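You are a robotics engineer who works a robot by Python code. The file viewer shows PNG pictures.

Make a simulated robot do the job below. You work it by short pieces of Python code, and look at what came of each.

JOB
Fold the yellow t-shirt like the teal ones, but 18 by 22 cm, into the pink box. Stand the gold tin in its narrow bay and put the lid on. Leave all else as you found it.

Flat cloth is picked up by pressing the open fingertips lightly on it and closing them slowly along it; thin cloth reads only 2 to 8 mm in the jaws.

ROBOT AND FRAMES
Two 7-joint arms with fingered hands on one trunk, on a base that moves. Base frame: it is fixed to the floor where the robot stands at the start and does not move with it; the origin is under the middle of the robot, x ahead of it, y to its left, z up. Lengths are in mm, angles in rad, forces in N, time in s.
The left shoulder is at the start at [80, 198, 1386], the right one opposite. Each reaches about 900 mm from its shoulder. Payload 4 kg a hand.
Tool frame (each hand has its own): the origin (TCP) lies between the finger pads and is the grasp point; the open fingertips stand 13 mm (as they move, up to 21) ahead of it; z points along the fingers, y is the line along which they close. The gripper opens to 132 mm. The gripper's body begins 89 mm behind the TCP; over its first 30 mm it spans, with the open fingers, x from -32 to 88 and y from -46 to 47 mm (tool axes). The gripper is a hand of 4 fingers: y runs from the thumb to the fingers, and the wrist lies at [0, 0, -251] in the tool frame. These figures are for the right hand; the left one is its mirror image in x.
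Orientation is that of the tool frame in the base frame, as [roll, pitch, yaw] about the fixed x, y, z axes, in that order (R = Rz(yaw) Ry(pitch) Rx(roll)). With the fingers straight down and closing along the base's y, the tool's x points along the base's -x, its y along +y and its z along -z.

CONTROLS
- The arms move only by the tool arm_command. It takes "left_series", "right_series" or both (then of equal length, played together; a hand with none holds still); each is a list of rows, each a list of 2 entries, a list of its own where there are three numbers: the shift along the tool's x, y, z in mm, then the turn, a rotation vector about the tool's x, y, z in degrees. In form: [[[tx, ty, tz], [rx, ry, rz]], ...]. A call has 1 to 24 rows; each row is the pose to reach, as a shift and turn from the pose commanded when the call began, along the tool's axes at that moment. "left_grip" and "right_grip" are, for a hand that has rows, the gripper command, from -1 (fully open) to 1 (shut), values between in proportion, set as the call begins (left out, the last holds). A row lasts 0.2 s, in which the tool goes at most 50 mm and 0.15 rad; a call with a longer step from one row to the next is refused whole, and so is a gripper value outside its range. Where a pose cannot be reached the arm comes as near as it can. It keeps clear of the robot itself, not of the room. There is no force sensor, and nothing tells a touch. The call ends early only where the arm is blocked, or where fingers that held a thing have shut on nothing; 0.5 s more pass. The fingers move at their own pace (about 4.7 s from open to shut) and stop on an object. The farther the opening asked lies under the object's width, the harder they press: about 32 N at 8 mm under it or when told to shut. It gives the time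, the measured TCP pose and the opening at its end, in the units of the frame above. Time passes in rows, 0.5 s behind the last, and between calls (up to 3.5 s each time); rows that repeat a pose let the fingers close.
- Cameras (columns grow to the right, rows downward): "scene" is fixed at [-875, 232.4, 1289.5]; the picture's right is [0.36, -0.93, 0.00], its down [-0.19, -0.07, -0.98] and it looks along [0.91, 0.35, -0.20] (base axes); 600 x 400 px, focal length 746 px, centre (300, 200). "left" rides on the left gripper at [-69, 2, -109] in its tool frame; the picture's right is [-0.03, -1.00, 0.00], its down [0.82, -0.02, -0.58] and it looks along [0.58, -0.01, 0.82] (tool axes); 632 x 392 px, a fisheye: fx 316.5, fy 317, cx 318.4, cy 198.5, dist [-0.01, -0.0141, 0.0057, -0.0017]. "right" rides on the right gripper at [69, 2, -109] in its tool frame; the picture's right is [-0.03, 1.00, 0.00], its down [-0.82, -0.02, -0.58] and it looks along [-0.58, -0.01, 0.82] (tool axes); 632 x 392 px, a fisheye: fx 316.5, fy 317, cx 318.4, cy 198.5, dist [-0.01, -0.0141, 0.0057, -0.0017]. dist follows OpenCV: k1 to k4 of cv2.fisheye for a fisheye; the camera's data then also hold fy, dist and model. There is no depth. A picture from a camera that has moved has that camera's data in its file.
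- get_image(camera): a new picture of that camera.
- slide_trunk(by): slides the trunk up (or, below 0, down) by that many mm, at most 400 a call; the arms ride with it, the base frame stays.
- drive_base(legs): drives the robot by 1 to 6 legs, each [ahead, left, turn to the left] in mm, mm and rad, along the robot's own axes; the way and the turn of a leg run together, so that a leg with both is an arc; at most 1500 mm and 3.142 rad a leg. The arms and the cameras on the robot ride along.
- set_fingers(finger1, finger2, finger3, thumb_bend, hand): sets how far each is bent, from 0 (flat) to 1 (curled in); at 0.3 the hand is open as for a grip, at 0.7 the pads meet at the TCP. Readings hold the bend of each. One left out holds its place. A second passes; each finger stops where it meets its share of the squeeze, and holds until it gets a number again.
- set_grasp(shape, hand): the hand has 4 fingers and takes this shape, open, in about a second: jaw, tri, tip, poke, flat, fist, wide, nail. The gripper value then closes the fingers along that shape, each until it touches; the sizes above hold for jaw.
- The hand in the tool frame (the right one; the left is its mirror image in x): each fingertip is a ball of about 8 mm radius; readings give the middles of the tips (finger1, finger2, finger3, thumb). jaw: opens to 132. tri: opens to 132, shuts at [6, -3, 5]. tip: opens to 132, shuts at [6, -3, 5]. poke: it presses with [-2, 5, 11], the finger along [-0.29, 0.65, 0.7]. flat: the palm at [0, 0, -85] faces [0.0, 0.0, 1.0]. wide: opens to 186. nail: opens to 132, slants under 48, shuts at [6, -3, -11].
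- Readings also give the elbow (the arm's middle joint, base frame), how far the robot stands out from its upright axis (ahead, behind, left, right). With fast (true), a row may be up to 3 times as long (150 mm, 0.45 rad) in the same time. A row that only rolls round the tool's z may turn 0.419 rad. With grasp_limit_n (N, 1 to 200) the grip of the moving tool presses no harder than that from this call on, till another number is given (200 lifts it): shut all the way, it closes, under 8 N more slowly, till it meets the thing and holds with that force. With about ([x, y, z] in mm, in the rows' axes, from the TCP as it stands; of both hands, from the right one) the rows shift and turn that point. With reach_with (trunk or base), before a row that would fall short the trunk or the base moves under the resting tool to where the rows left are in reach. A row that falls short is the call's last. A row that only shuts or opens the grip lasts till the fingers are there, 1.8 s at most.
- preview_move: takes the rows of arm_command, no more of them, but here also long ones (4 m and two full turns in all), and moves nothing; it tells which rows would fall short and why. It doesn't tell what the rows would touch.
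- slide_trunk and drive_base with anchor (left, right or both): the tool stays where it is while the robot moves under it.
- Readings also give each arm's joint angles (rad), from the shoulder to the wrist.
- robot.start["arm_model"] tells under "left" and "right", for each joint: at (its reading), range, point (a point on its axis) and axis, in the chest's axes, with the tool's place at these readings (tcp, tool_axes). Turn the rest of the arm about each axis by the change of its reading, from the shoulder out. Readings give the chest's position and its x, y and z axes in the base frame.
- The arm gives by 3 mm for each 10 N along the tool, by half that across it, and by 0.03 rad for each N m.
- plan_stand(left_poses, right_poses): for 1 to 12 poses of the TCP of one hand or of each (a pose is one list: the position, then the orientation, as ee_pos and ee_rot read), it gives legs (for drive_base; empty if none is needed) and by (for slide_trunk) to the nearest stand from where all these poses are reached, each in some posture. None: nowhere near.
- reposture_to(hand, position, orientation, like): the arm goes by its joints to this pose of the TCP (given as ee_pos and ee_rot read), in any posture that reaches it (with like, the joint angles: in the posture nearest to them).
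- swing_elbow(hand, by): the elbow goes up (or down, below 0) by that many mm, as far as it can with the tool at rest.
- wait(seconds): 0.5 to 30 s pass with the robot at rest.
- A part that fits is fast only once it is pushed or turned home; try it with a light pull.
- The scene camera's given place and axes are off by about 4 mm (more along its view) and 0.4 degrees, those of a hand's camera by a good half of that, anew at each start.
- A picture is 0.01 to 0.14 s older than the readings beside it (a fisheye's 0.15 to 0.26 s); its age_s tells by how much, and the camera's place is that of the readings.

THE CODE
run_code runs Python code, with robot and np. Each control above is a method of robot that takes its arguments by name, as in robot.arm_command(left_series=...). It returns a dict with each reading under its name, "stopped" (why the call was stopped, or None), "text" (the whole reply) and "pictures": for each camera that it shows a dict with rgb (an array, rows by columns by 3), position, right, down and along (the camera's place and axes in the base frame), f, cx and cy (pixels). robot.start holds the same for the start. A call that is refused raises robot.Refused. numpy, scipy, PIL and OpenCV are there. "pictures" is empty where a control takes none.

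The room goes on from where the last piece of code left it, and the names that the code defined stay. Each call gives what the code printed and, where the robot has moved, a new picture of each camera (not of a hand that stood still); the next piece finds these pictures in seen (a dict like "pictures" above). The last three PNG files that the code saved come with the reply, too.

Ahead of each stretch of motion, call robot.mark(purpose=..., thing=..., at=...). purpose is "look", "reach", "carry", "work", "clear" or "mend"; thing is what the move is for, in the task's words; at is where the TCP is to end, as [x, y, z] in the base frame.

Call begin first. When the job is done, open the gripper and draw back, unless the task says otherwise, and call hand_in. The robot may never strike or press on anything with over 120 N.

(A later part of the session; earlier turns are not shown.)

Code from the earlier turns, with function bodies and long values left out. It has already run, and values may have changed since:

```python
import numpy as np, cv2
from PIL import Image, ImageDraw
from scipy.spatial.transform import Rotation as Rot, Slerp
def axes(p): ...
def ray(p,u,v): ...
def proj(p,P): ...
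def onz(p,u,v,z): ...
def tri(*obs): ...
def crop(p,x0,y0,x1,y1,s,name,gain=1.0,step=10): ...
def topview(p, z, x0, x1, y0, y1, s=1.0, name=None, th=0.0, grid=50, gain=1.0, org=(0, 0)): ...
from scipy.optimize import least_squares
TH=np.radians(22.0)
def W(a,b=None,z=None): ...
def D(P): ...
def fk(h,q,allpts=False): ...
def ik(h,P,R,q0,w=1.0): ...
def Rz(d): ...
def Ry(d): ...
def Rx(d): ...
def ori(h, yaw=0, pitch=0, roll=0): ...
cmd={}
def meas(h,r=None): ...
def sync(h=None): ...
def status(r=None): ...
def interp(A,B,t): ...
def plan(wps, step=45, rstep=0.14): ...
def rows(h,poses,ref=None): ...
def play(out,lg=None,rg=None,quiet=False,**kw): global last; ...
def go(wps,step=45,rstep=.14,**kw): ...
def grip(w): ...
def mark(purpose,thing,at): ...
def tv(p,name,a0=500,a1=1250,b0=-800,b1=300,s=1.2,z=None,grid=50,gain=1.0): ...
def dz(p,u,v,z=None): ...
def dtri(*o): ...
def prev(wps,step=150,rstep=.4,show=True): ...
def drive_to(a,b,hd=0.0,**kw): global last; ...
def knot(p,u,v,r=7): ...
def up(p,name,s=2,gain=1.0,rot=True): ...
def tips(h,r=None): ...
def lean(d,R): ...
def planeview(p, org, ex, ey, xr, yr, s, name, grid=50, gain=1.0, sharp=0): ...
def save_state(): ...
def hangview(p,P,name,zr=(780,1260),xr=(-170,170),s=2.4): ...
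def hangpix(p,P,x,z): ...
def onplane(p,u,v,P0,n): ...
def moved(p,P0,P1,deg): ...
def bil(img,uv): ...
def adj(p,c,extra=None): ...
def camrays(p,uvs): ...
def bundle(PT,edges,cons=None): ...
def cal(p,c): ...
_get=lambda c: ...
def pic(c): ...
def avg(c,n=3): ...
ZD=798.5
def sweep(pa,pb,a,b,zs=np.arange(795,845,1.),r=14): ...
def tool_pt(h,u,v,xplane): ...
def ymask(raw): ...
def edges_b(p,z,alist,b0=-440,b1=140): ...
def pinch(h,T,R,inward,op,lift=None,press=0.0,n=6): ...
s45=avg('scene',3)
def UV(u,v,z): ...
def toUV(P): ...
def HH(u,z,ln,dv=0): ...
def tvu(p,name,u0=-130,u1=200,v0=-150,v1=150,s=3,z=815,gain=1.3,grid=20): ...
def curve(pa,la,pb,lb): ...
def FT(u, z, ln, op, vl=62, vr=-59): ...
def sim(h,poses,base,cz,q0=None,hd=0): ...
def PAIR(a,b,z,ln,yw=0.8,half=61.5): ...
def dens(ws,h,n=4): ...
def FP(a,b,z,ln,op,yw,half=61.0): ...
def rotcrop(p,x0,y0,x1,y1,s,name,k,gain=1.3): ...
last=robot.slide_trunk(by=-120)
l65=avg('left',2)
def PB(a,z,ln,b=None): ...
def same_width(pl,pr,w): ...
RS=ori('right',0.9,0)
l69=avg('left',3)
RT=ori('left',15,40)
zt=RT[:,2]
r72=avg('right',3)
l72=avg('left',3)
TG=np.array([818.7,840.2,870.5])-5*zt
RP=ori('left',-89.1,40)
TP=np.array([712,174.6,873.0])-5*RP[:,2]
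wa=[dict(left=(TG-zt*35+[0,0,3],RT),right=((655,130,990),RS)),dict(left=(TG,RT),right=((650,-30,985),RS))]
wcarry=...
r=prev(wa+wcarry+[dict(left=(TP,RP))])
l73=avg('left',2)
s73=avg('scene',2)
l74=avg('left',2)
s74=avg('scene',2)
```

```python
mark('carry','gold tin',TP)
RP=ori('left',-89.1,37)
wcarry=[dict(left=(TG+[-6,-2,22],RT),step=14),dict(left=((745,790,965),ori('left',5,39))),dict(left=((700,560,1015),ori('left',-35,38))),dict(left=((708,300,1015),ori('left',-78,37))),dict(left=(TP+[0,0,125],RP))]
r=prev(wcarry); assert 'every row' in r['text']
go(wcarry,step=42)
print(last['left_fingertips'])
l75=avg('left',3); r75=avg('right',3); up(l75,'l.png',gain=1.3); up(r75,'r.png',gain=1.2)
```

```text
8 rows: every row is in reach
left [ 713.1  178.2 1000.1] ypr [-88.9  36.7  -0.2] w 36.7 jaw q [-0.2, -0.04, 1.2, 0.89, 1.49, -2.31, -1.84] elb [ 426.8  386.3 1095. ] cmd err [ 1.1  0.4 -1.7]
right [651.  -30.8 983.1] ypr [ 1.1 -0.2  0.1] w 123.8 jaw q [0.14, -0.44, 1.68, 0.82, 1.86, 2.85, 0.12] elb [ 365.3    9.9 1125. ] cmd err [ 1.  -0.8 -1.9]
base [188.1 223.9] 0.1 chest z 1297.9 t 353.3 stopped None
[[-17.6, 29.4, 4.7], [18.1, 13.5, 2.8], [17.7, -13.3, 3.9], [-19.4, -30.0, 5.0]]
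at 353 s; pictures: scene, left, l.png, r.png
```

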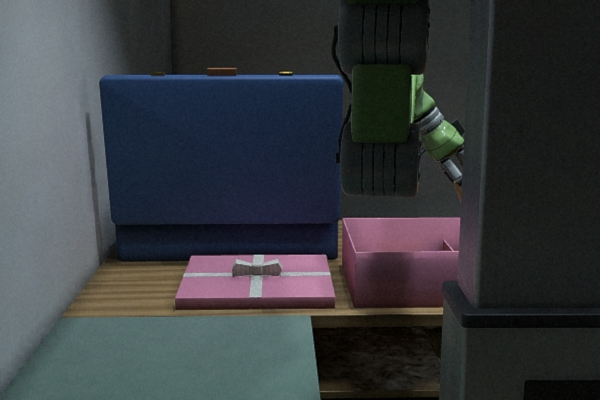

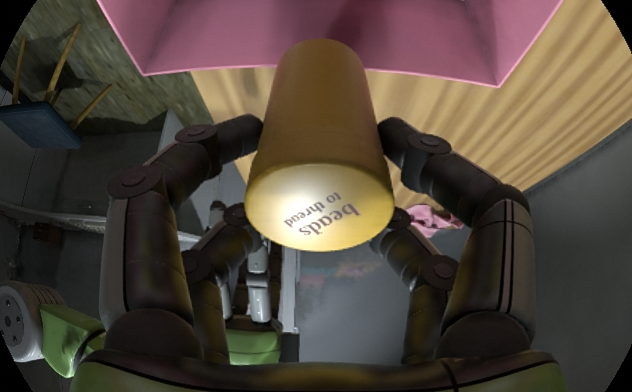

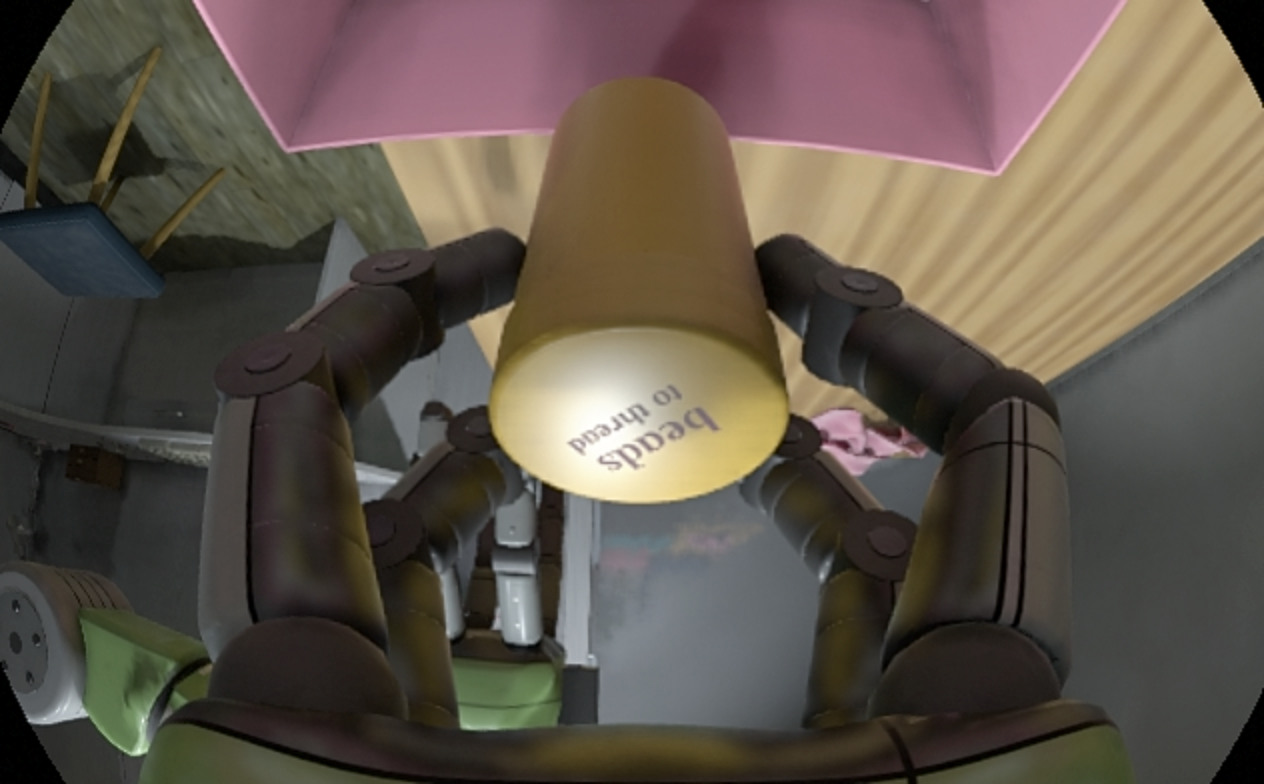

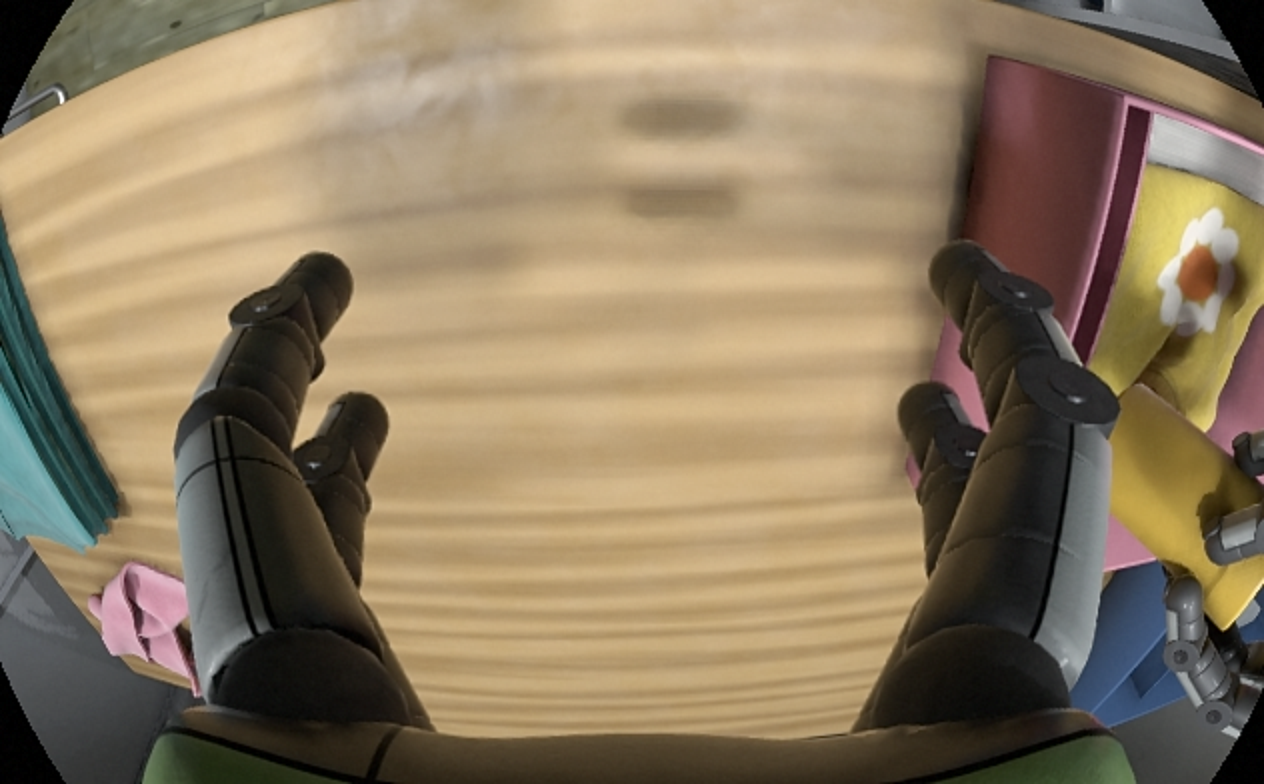

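```python
l76=avg('left',3)
print('change',np.abs(l76['rgb'].astype(int)-l75['rgb'].astype(int))[30:260,240:400].mean())
crop(l76,230,25,410,265,5,'c1.png',1.5)
def unproj_ok(): pass
def fit_tin(p,top_pts,base_pts,side_pts,x0):
    pT,RT_=meas('left')
    def model(x):
        c=np.array(x[:3]); ax=Rot.from_rotvec([x[3],x[4],0]).apply([0,0,1.]); e1=np.cross(ax,[0,1,0]); e1/=np.linalg.norm(e1); e2=np.cross(ax,e1)
        t=np.linspace(0,2*np.pi,720); C=np.outer(np.cos(t),e1)+np.outer(np.sin(t),e2)
        toW=lambda P:np.array([W(*q) for q in P])
        return proj(p,toW(c+26.3*C)),proj(p,toW(c-93*ax+25.3*C)),c,ax
    def f(x):
        T,B,_,_=model(x)
        return np.r_[[np.linalg.norm(T-q,axis=1).min() for q in top_pts],[np.linalg.norm(B-q,axis=1).min() for q in base_pts]]
    s=least_squares(f,x0,x_scale=[1,1,1,.02,.02],diff_step=1e-3); T,B,c,ax=model(s.x)
    im=Image.fromarray(p['rgb']).resize((632*3,392*3),Image.BICUBIC); d=ImageDraw.Draw(im)
    for q in np.r_[T[::6],B[::6]]: d.point((q[0]*3+1,q[1]*3+1),fill=(0,255,255))
    im.crop((600,60,1300,820)).save('fit.png')
    return c,ax,np.abs(s.fun).max()
top=[(245,207),(256,229),(285,245),(320,250.5),(355,244),(385,226),(394.5,205),(385,182),(355,167),(320,163),(285,167),(256,182)]
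base=[(280,57),(290,46),(305,40),(321,38),(338,41),(352,49),(361,60)]
c,ax,e=fit_tin(l76,top,base,None,[712,190,1015,-0.35,0.01]); print(c,ax,e,np.degrees(np.arctan2(ax[1],ax[2])),np.degrees(np.arctan2(ax[0],ax[2])))
print(tips('left').round(1))
```

```text
change 2.3517753623188407
[ 713.   192.4 1017.7] [0.  0.3 0.9] 1.6483993492774016 20.181585127991763 0.4946061782729394
[[ 683.5  189.1  985.9]
 [ 699.9  161.8 1008.7]
 [ 726.7  161.9 1007.5]
 [ 742.8  191.3  984.4]]
at 353 s; pictures: c1.png, fit.png
```

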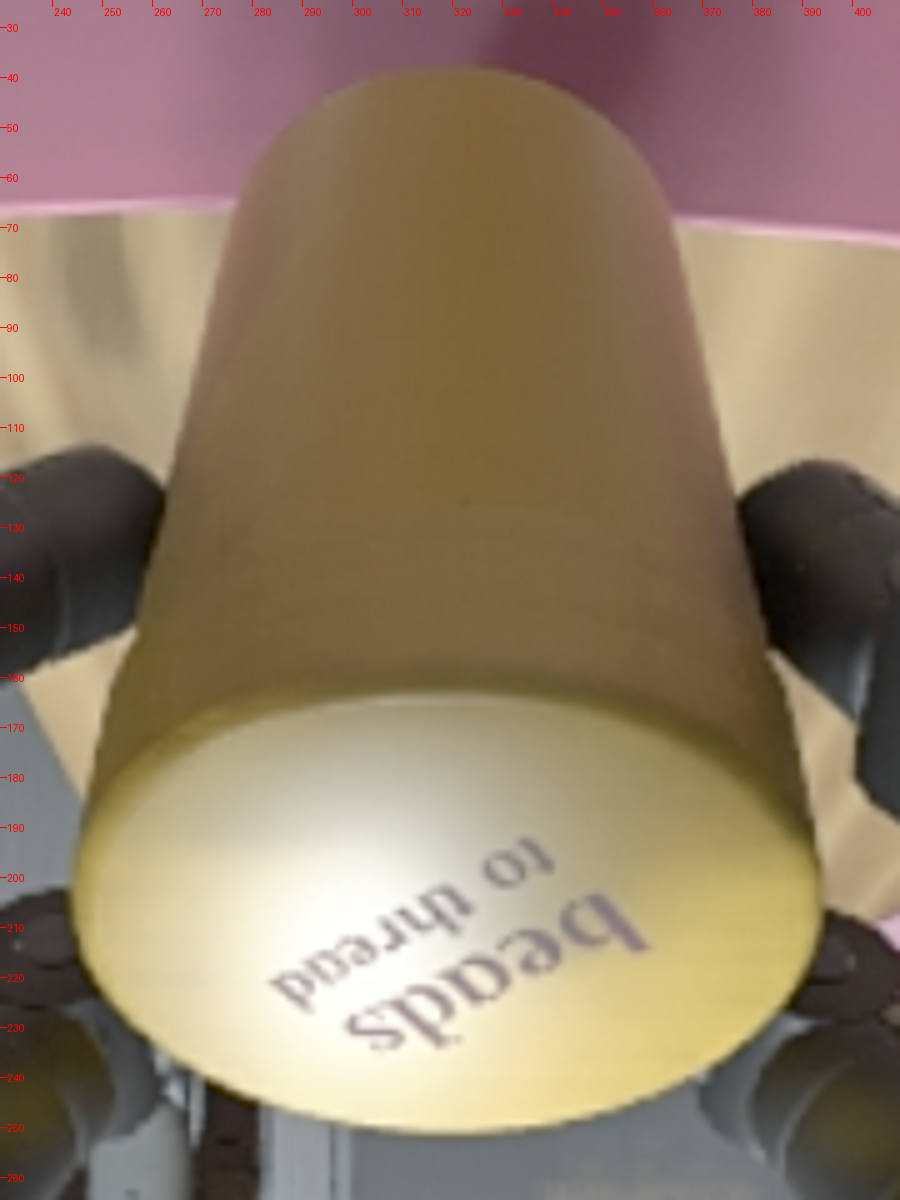

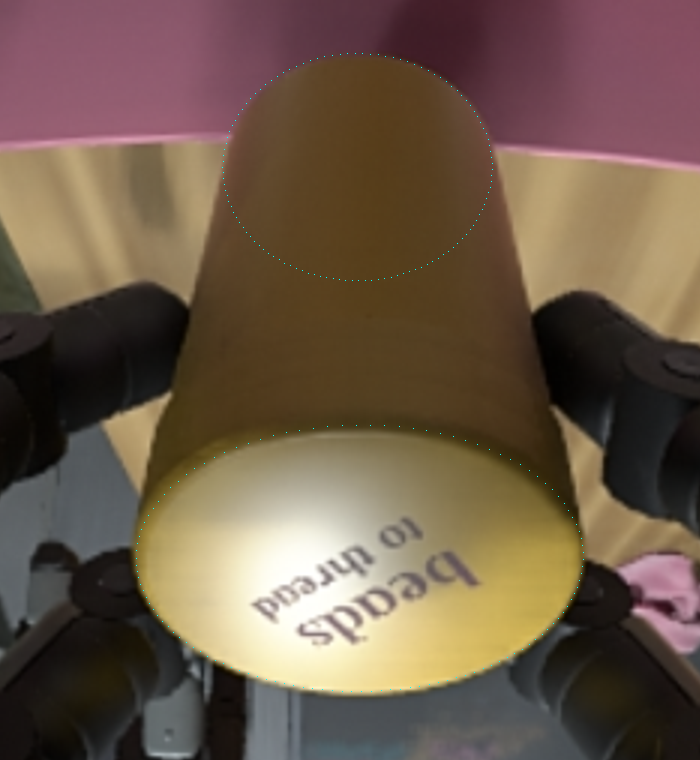

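```python
pT,RT_=meas('left')
c_t=RT_.T@(c+[0,1.2,-0.4]-pT); ax_t=RT_.T@ax; print(c_t,ax_t)
def tinpose(depth_gap,phi=7.0,b859=177.7,a=712):
    axw=Rz(0.9)@np.array([0,np.sin(np.radians(phi)),np.cos(np.radians(phi))])
    R=ori('left',-89.1,16.5+phi); 
    rv=np.cross(R@ax_t,axw); R=Rot.from_rotvec(rv).as_matrix()@R
    zb=801.5+25.3*np.sin(np.radians(phi))+depth_gap
    bot=np.array([a,b859,859.])+axw*(zb-859)/axw[2]
    return (bot+93*axw-R@c_t,R)
for g in (112,60,30,8,0): 
    P,R=tinpose(g); print(g,P.round(1),(P+np.array(last['left_fingertips'])@R.T).round(1).tolist())
w=[dict(left=tinpose(112)),dict(left=tinpose(62),step=25)]
r=prev(w+[dict(left=tinpose(0))]); assert 'every row' in r['text']
go(w,step=20)
print(last['left_fingertips'])
l77=avg('left',3); r77=avg('right',3); up(l77,'l.png',gain=1.5); crop(r77,480,20,632,260,4,'r.png',1.3)
```

```text
[ -2.   -0.1 -23. ] [ 0.3 -0.  -1. ]
112 [712.  185.1 988.6] [[682.5, 198.8, 977.0], [698.7, 167.1, 993.1], [725.6, 167.5, 992.3], [741.8, 201.4, 976.6]]
60 [712.1 178.7 936.6] [[682.6, 192.5, 925.0], [698.8, 160.8, 941.1], [725.7, 161.1, 940.3], [741.9, 195.0, 924.6]]
30 [712.1 175.  906.6] [[682.6, 188.8, 895.0], [698.9, 157.1, 911.1], [725.7, 157.5, 910.3], [742.0, 191.3, 894.6]]
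8 [712.2 172.3 884.6] [[682.7, 186.1, 873.0], [698.9, 154.4, 889.1], [725.8, 154.8, 888.3], [742.0, 188.6, 872.6]]
0 [712.2 171.3 876.6] [[682.7, 185.1, 865.0], [699.0, 153.4, 881.1], [725.8, 153.8, 880.3], [742.1, 187.6, 864.6]]
5 rows: every row is in reach
left [712.2 179.8 937.4] ypr [-89.3  23.3   0.5] w 37.1 jaw q [-0.3, -0.0, 1.08, 0.9, 1.22, -2.28, -1.86] elb [ 426.3  369.2 1082. ] cmd err [ 0.1  0.8 -1.2]
right [650.6 -30.6 983.4] ypr [ 1.1 -0.2  0.1] w 123.8 jaw q [0.14, -0.44, 1.68, 0.82, 1.86, 2.85, 0.12] elb [ 365.3    9.9 1125. ] cmd err [ 0.6 -0.6 -1.6]
base [188.1 223.9] 0.1 chest z 1297.9 t 354.9 stopped None
[[-18.6, 28.8, 4.0], [18.1, 13.5, 2.8], [17.7, -13.3, 3.9], [-18.9, -29.4, 4.2]]
at 355 s; pictures: scene, left, l.png, r.png
```

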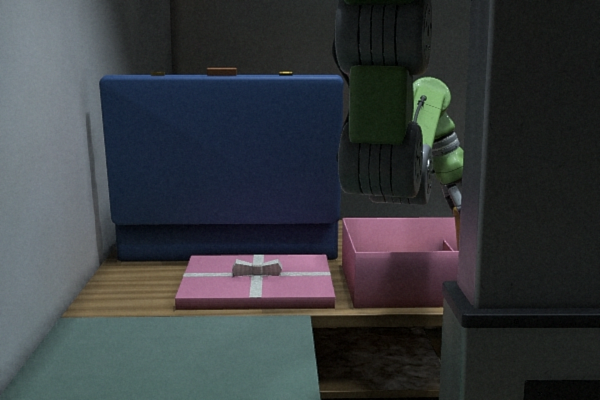

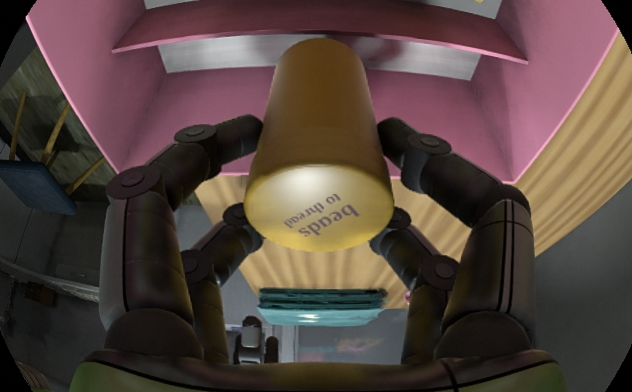

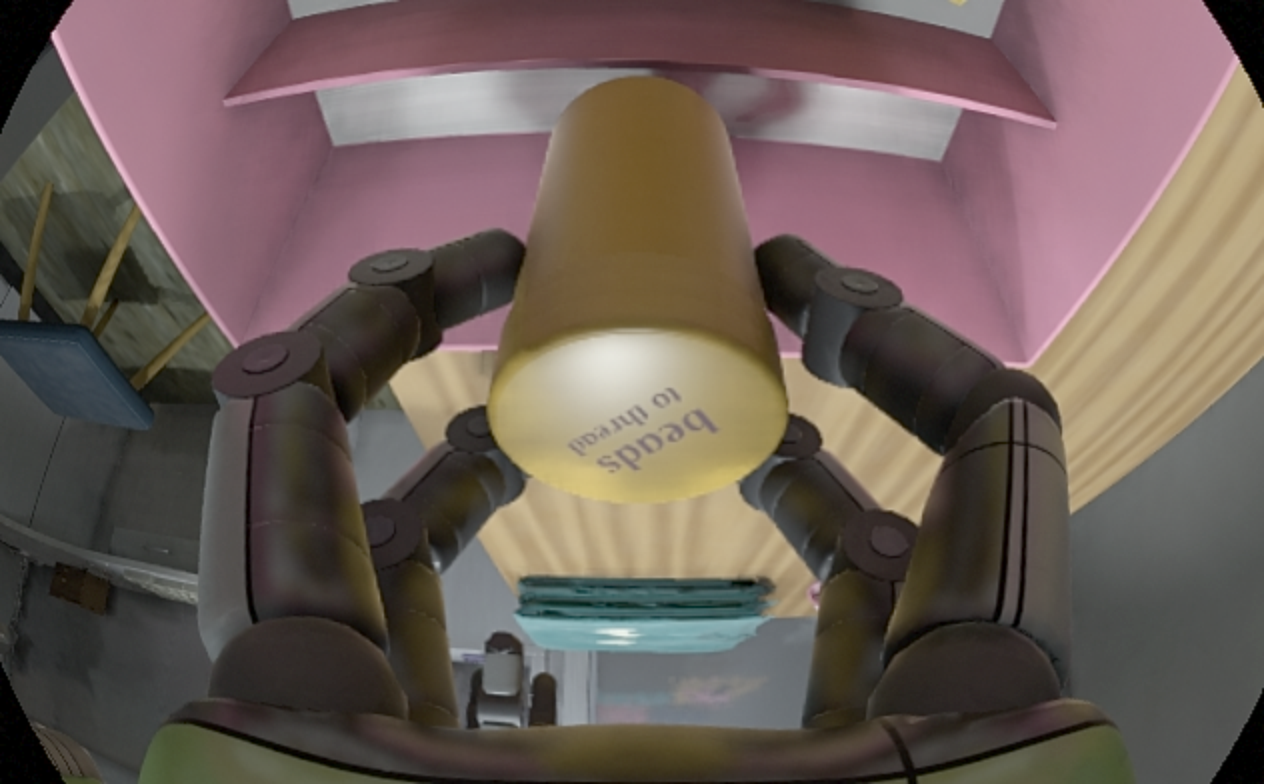

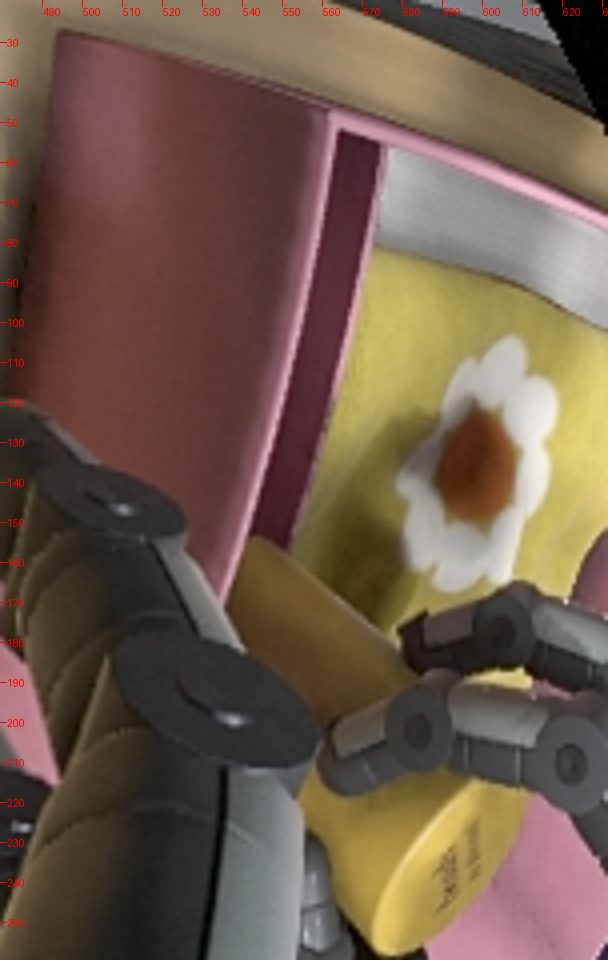

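```python
print('tin edge',dz(l77,320,38.3,862.3).round(1),'divider right edge',dz(l77,320,34.3,859).round(1),'rim',dz(l77,400,177,907.7).round(1),'floor corner',dz(l77,400,71,801.5).round(1))
def sh(P,d): return (P[0]+np.array(d),P[1])
go([dict(left=sh(tinpose(50),[0,-2.5,0])),dict(left=sh(tinpose(30),[0,-1,0])),dict(left=sh(tinpose(9),[0,-.5,0]))],step=11)
print(last['left_fingertips'])
l78=avg('left',3); r78=avg('right',3); up(l78,'l.png',gain=1.6); crop(r78,480,20,632,260,4,'r.png',1.3)
```

```text
tin edge [711.5 202.8 862.3] divider right edge [711.5 203.5 859. ] rim [760.6 143.6 907.7] floor corner [778.8 143.2 801.5]
left [712.6 172.6 884.4] ypr [-89.3  23.3   0.4] w 37.2 jaw q [-0.32, 0.01, 0.93, 0.93, 1.11, -2.12, -2.0] elb [ 420.6  368.3 1061. ] cmd err [ 0.4  0.7 -1.2]
right [650.9 -30.8 983.2] ypr [ 1.1 -0.2  0.1] w 123.8 jaw q [0.14, -0.44, 1.68, 0.82, 1.86, 2.85, 0.12] elb [ 365.3    9.9 1125. ] cmd err [ 0.9 -0.8 -1.8]
base [188.1 223.9] 0.1 chest z 1297.9 t 356.6 stopped None
[[-18.6, 28.8, 4.0], [18.1, 13.5, 2.8], [17.7, -13.3, 3.9], [-18.9, -29.4, 4.2]]
at 357 s; pictures: scene, left, l.png, r.png
```

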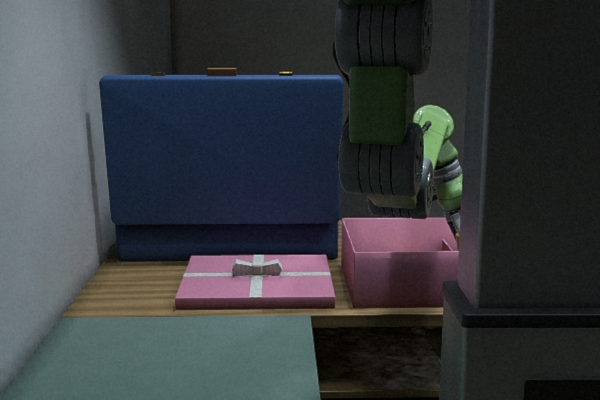

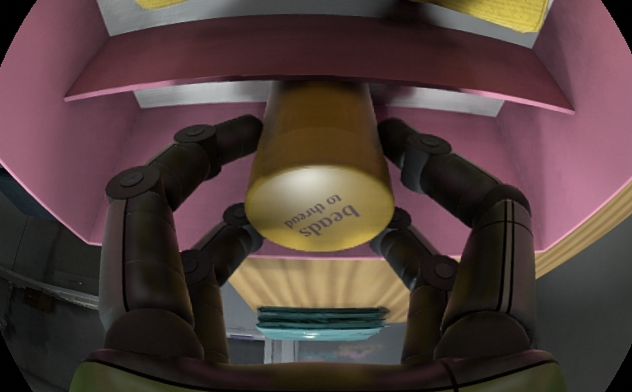

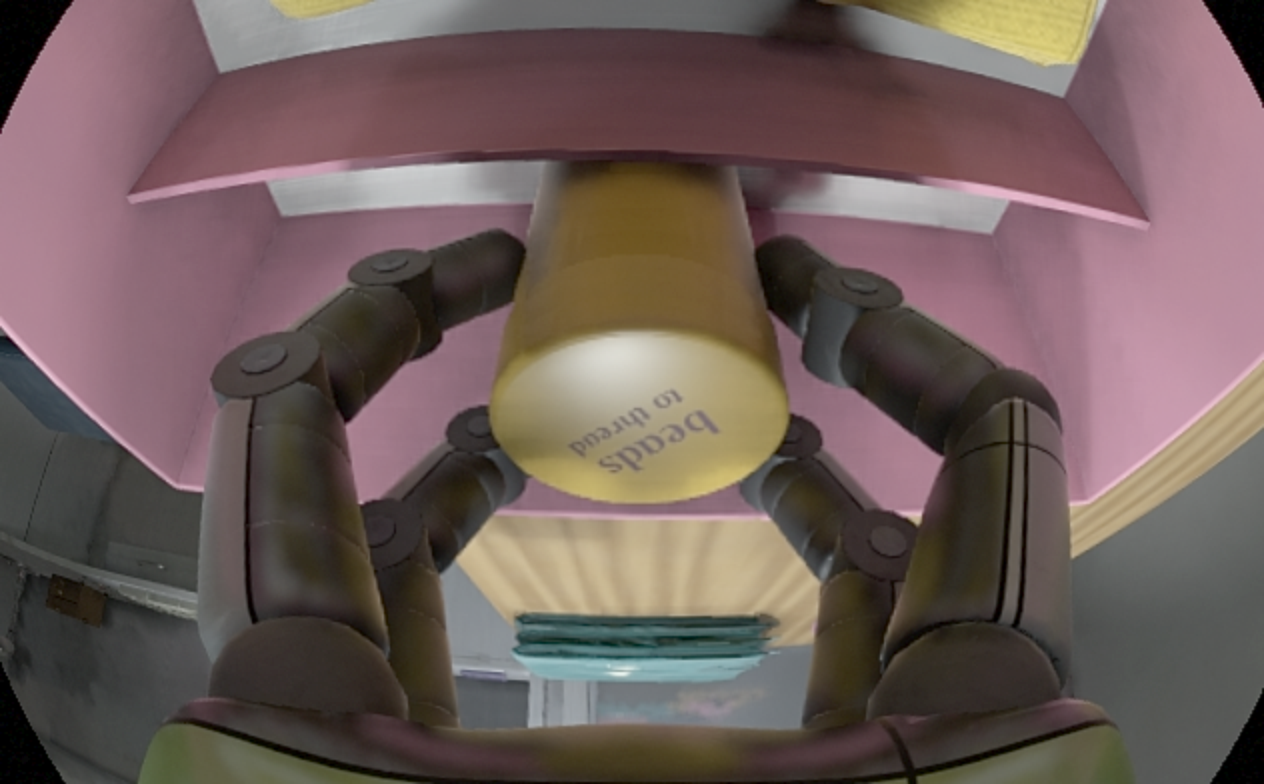

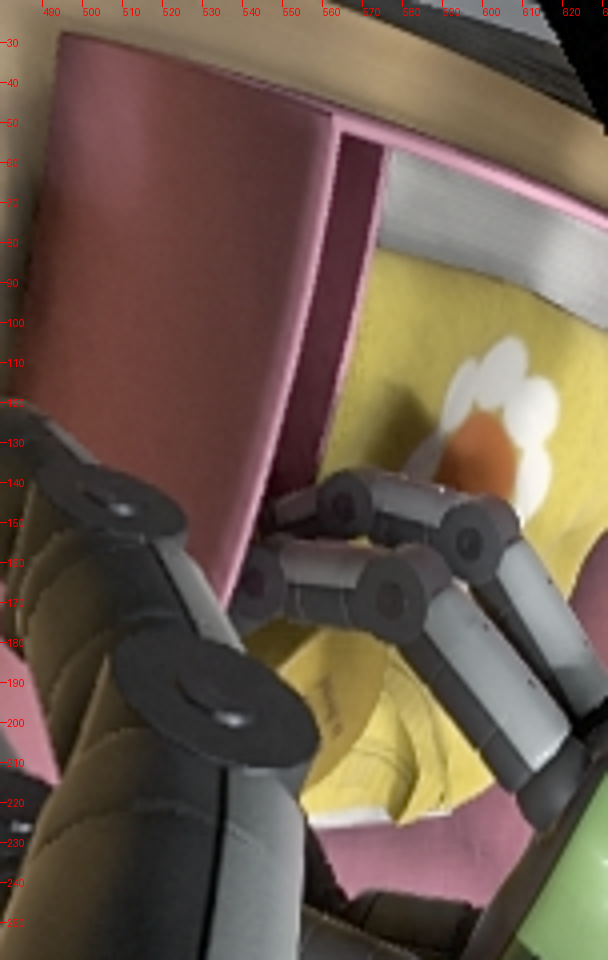

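```python
go([dict(left=sh(tinpose(0.0),[0,-.9,0]),step=4.6)])
print(last['left_fingertips'])
l79=avg('left',2); print(np.abs(l79['rgb'].astype(int)-l78['rgb'].astype(int))[160:255,240:400].mean()); up(l79,'l.png',gain=1.6)
```

```text
left [712.8 171.3 876.5] ypr [-89.3  23.4   0.5] w 37.4 jaw q [-0.32, 0.02, 0.91, 0.93, 1.09, -2.09, -2.02] elb [ 419.7  368.6 1058. ] cmd err [ 0.6  0.8 -0.1]
right [650.8 -30.7 983.4] ypr [ 1.1 -0.2  0.1] w 123.8 jaw q [0.14, -0.44, 1.68, 0.82, 1.86, 2.85, 0.12] elb [ 365.3    9.9 1125. ] cmd err [ 0.8 -0.7 -1.6]
base [188.1 223.9] 0.1 chest z 1297.9 t 357.3 stopped None
[[-18.6, 28.8, 4.0], [18.1, 13.5, 2.8], [17.7, -15.0, 4.2], [-18.9, -29.4, 4.2]]
3.662390350877193
at 357 s; pictures: scene, left, l.png
```

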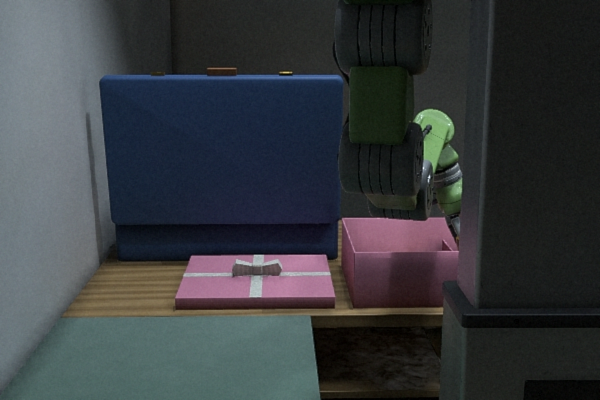

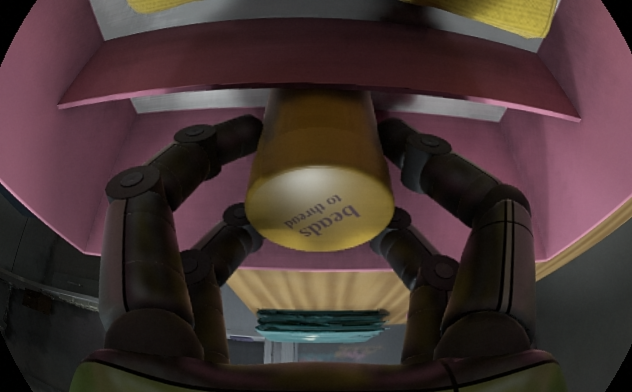

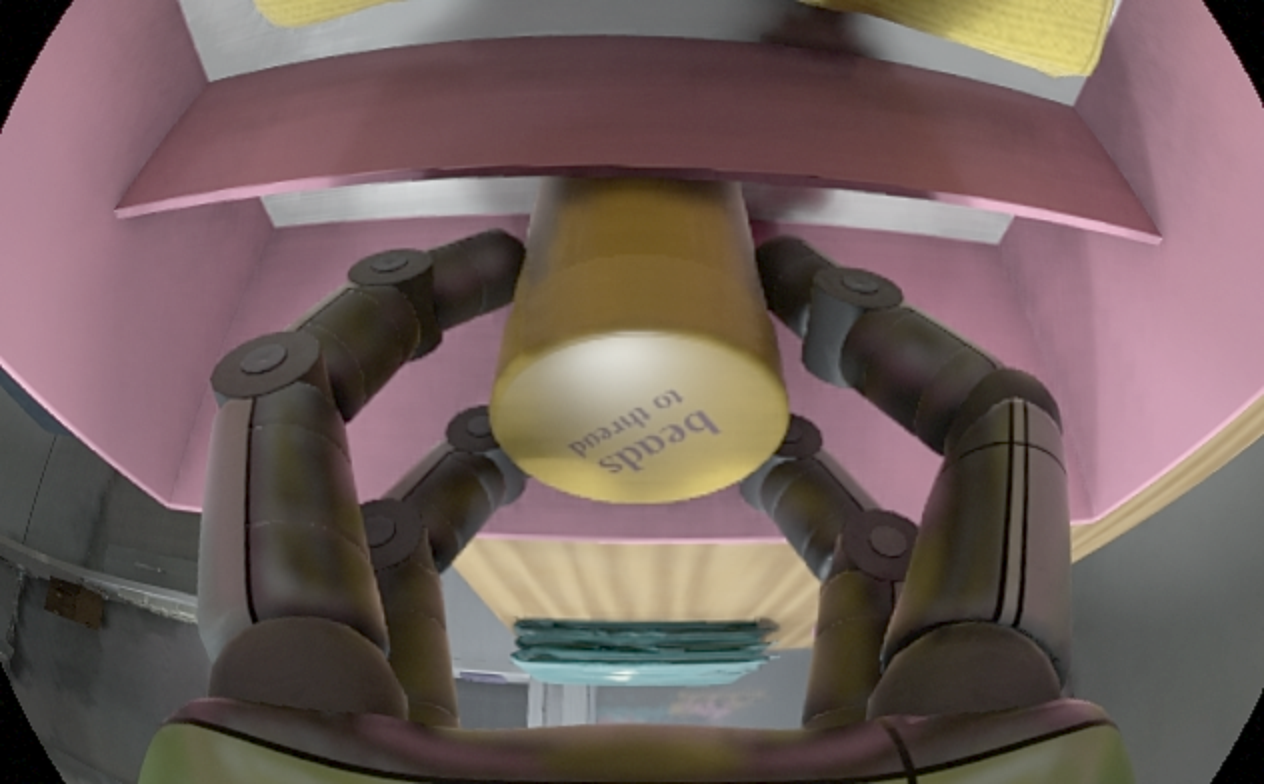

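```python
mark('clear','gold tin',(700,300,1000))
P,R=cmd['left']; 
RV=ori('left',-89.1,0)
w=[dict(left=(P,R),n=6),dict(left=(P-R[:,2]*55,R),step=20),dict(left=((705,290,985),lean(4,ori('left',-89.1,8))))]
r=prev(w); assert 'every row' in r['text']
go(w,step=35,lg=grip(66),grasp_limit_n=200)
l80=avg('left',3); r80=avg('right',3); up(l80,'l.png',gain=1.4)
crop(l69,260,15,410,100,7,'c1.png',1.0); crop(r72,530,115,620,175,10,'c2.png',1.0)
```

```text
10 rows: every row is in reach
left [706.1 291.  984.8] ypr [-89.8   8.    3.8] w 66.0 jaw q [-0.22, -0.15, 1.4, 0.84, 1.22, -2.63, -1.77] elb [ 411.   387.2 1115. ] cmd err [ 1.1  1.  -0.2]
right [650.7 -30.3 984.2] ypr [ 1.  -0.1  0.1] w 123.8 jaw q [0.14, -0.44, 1.66, 0.83, 1.86, 2.85, 0.13] elb [ 365.3    9.9 1126. ] cmd err [ 0.7 -0.3 -0.8]
base [188.1 223.9] 0.1 chest z 1301.0 t 361.4 stopped None
at 361 s; pictures: scene, left, l.png, c1.png, c2.png
```

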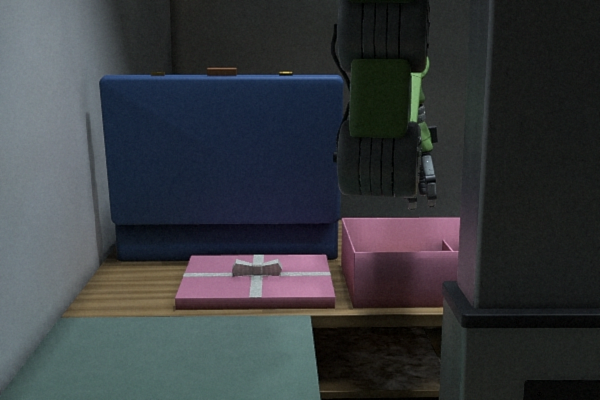

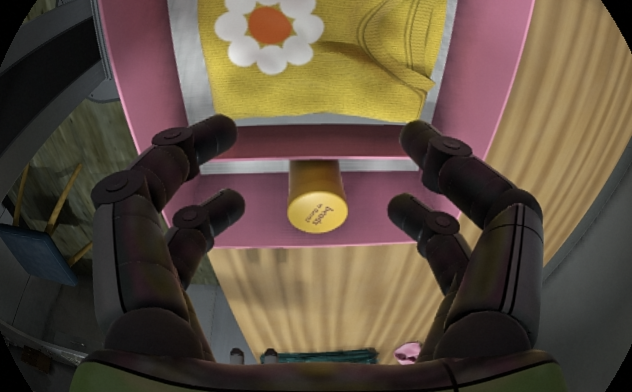

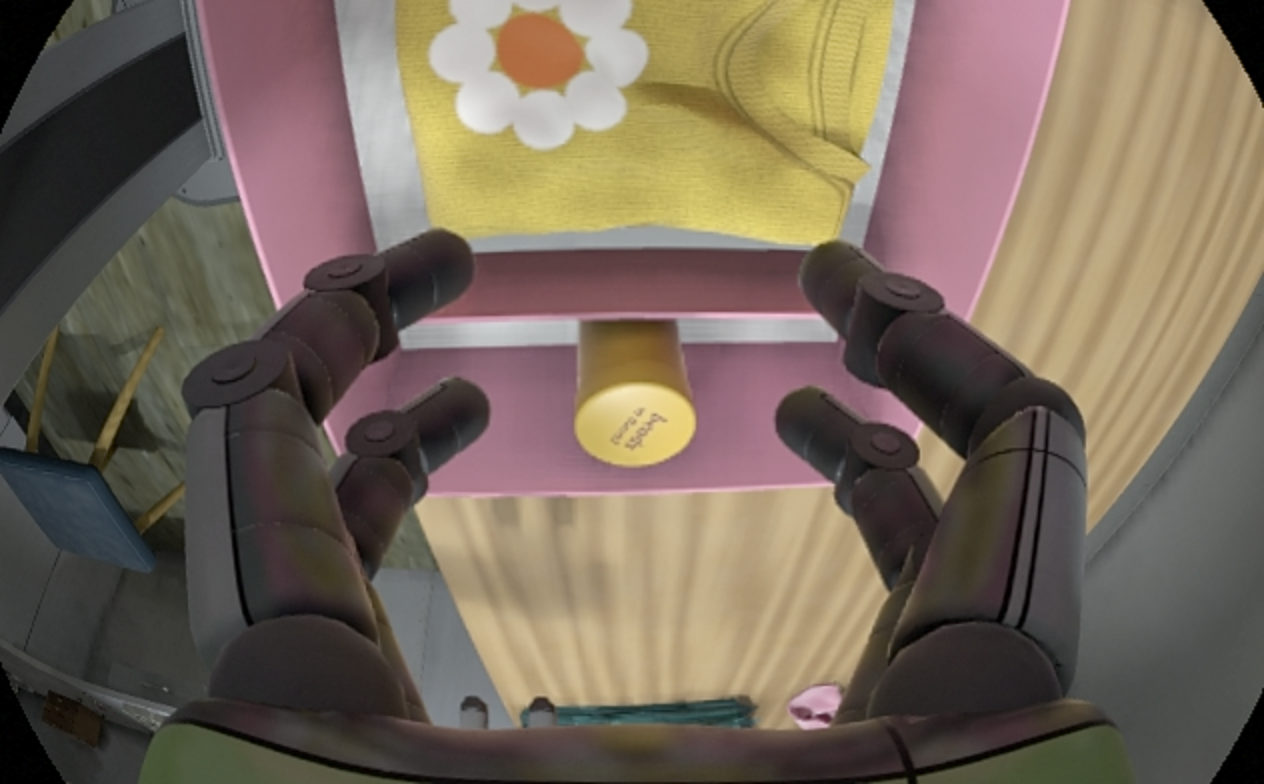

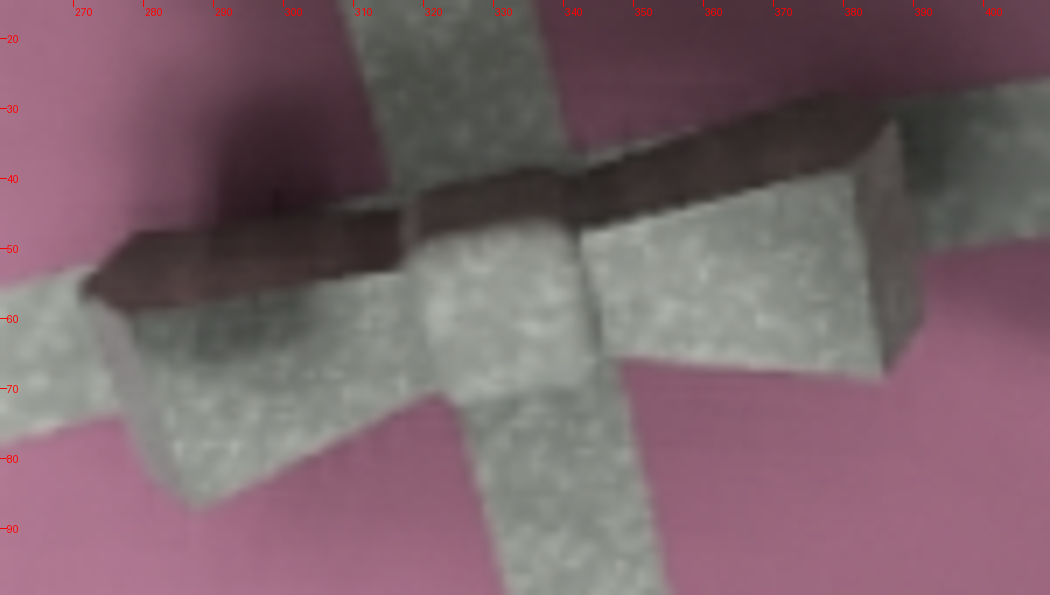

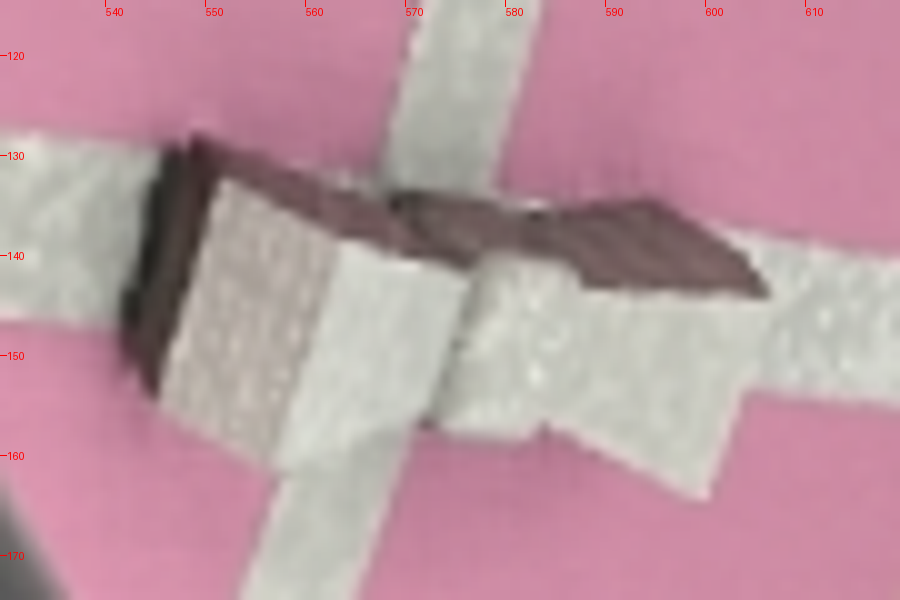

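```python
print('tin top',dz(l80,317.5,212,894.5).round(1))
print('collar tip R',dtri((l80,435,84),(r72,281,221)))
print('flower',dtri((l80,269.5,25),(r72,322.5,90)))
for px in [(198,5),(205,55),(214,112)]: print('fold',dz(l80,*px,820).round(),dz(l80,*px,830).round())
for px in [(446,5),(440,45),(420,118)]: print('hem',dz(l80,*px,806).round(),dz(l80,*px,815).round())
for px in [(230,31),(320,22),(420,31)]: print('fold r72',dz(r72,*px,820).round())
print('bow')
for nm,pl,pr in [('R loop top near',(278.5,59),(563,138.5)),('R loop top far',(288,87.5),(557,161.5)),('L loop top near',(381,39),(606,144)),('L loop top far',(385.5,68.5),(600,164.5)),('knot',(331.5,58.5),(579.5,149)),('R loop bottom near',(278.5,48),(549,128))]:
    print(nm,dtri((l69,*pl),(r72,*pr)))
print('lid corners')
for nm,pa,pb in [('FR',(l69,240,178),(s45,326,253.7)),('FL',(l69,480,139),(s45,190,255))]: print(nm,dtri(pa,pb))
print('FL',dtri((l69,480,139),(l72,204.5,53)))
tv(l69,'tl.png',560,880,430,790,2.5,z=821,grid=20,gain=1.2)
```

```text
tin top [715.4 179.9 894.5]
collar tip R (array([832.9, 267.9, 810. ]), [0.7, 0.7])
flower (array([676.5, 317.9, 822.1]), [2.7, 2.7])
fold [616. 342. 820.] [619. 343. 830.]
fold [618. 296. 820.] [621. 299. 830.]
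fold [620. 239. 820.] [623. 244. 830.]
hem [829. 349. 806.] [825. 350. 815.]
hem [831. 309. 806.] [826. 311. 815.]
hem [827. 226. 806.] [822. 231. 815.]
fold r72 [621. 237. 820.]
fold r72 [618. 314. 820.]
fold r72 [621. 399. 820.]
bow
R loop top near (array([697.8, 565.3, 851.3]), [1.0, 1.0])
R loop top far (array([724.6, 565.5, 853.3]), [0.7, 0.7])
L loop top near (array([696.8, 648.3, 851.7]), [0.4, 0.4])
L loop top far (array([723.4, 648.3, 853.5]), [0.7, 0.7])
knot (array([710.3, 606.3, 845.1]), [0.9, 0.9])
R loop bottom near (array([697.3, 562.6, 827. ]), [0.9, 0.9])
lid corners
FR (array([845.1, 463. , 825.4]), [0.8, 0.8])
FL (array([843.8, 757.7, 823.7]), [1.8, 1.8])
FL (array([843.3, 755.8, 824.1]), [0.5, 0.5])
at 361 s; pictures: tl.png
```

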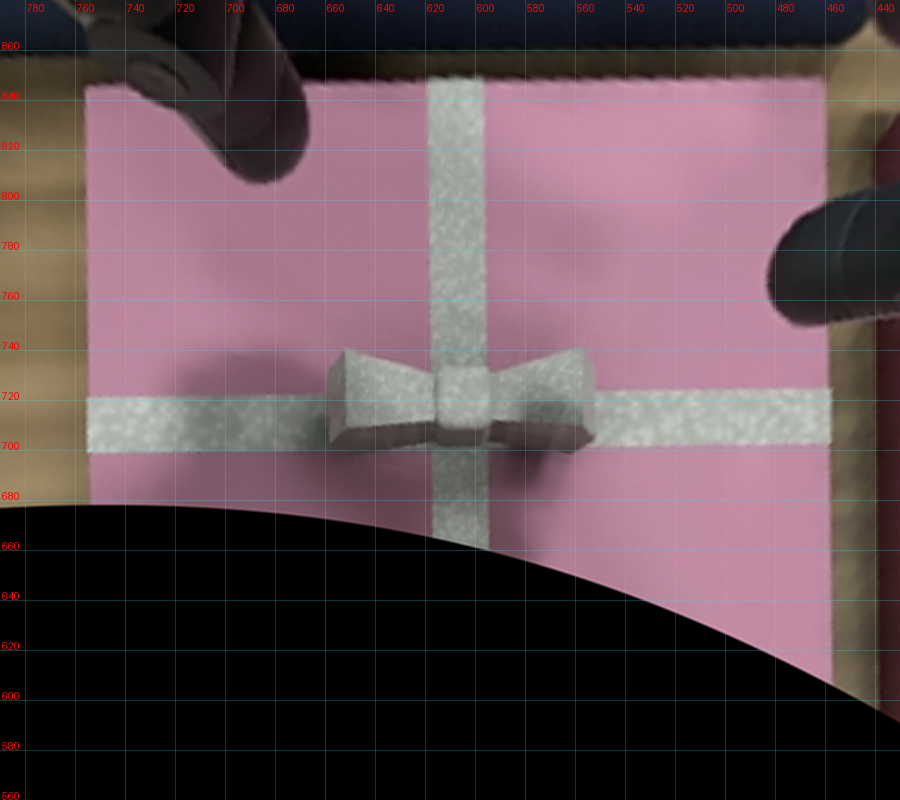

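```python
def prof(p,P0,dirv,tan,z,half=8,L=6,ds=.2):
    s=np.arange(-half,half+ds/2,ds); t=np.linspace(-L,L,13)
    Q=np.array(P0,float)[None,None,:]+s[:,None,None]*np.array(dirv,float)+t[None,:,None]*np.array(tan,float)
    P=np.stack([Q[...,0]*np.cos(TH)-Q[...,1]*np.sin(TH),Q[...,0]*np.sin(TH)+Q[...,1]*np.cos(TH),np.full(Q.shape[:2],z)],-1)
    uv=proj(p,P).astype(np.float32); H,Wd=p['rgb'].shape[:2]
    if uv[...,0].min()<2 or uv[...,1].min()<2 or uv[...,0].max()>Wd-3 or uv[...,1].max()>H-3: return s,None
    return s,cv2.remap(p['rgb'].astype(np.float32),uv[...,0],uv[...,1],cv2.INTER_CUBIC).mean(1)
BX=dict(c=np.array([713.3,283.8]),yaw=0.9,la=128.8,lb=141.6)
def rimstrip(p,z,box,name=None,half=10):
    c=box['c']; ea=np.array([np.cos(np.radians(box['yaw'])),np.sin(np.radians(box['yaw']))]); eb=np.array([-ea[1],ea[0]]); ims=[]
    for n,d,t,l,m in [('near',-ea,eb,box['la'],box['lb']),('far',ea,eb,box['la'],box['lb']),('right',-eb,ea,box['lb'],box['la']),('left',eb,ea,box['lb'],box['la'])]:
        s=np.arange(-half,half,.2); tt=np.arange(-m-8,m+8,1/3.)
        Q=c+d*l+s[:,None,None]*d+tt[None,:,None]*t
        P=np.stack([Q[...,0]*np.cos(TH)-Q[...,1]*np.sin(TH),Q[...,0]*np.sin(TH)+Q[...,1]*np.cos(TH),np.full(Q.shape[:2],z)],-1)
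        uv=proj(p,P).astype(np.float32); im=cv2.remap(np.ascontiguousarray(p['rgb']),uv[...,0],uv[...,1],cv2.INTER_CUBIC)
        im=np.clip(255*(im/255.)**(1/1.2),0,255).astype(np.uint8); im[len(s)//2,::12]=(0,255,255); im[len(s)//2,1::12]=(0,255,255)
        pad=np.zeros((len(s)+4,960,3),np.uint8); pad[:len(s),:im.shape[1]]=im[:,:960]; ims.append(pad)
    out=np.vstack(ims)
    if name: Image.fromarray(out).save(name)
    return out
Image.fromarray(np.vstack([rimstrip(l80,907.7,BX),rimstrip(r80,907.7,BX)])).save('c1.png')
Image.fromarray(np.vstack([rimstrip(r72,907.7,BX),rimstrip(l65,907.7,BX)])).save('c2.png')
```

```text
at 361 s; pictures: c1.png, c2.png
```

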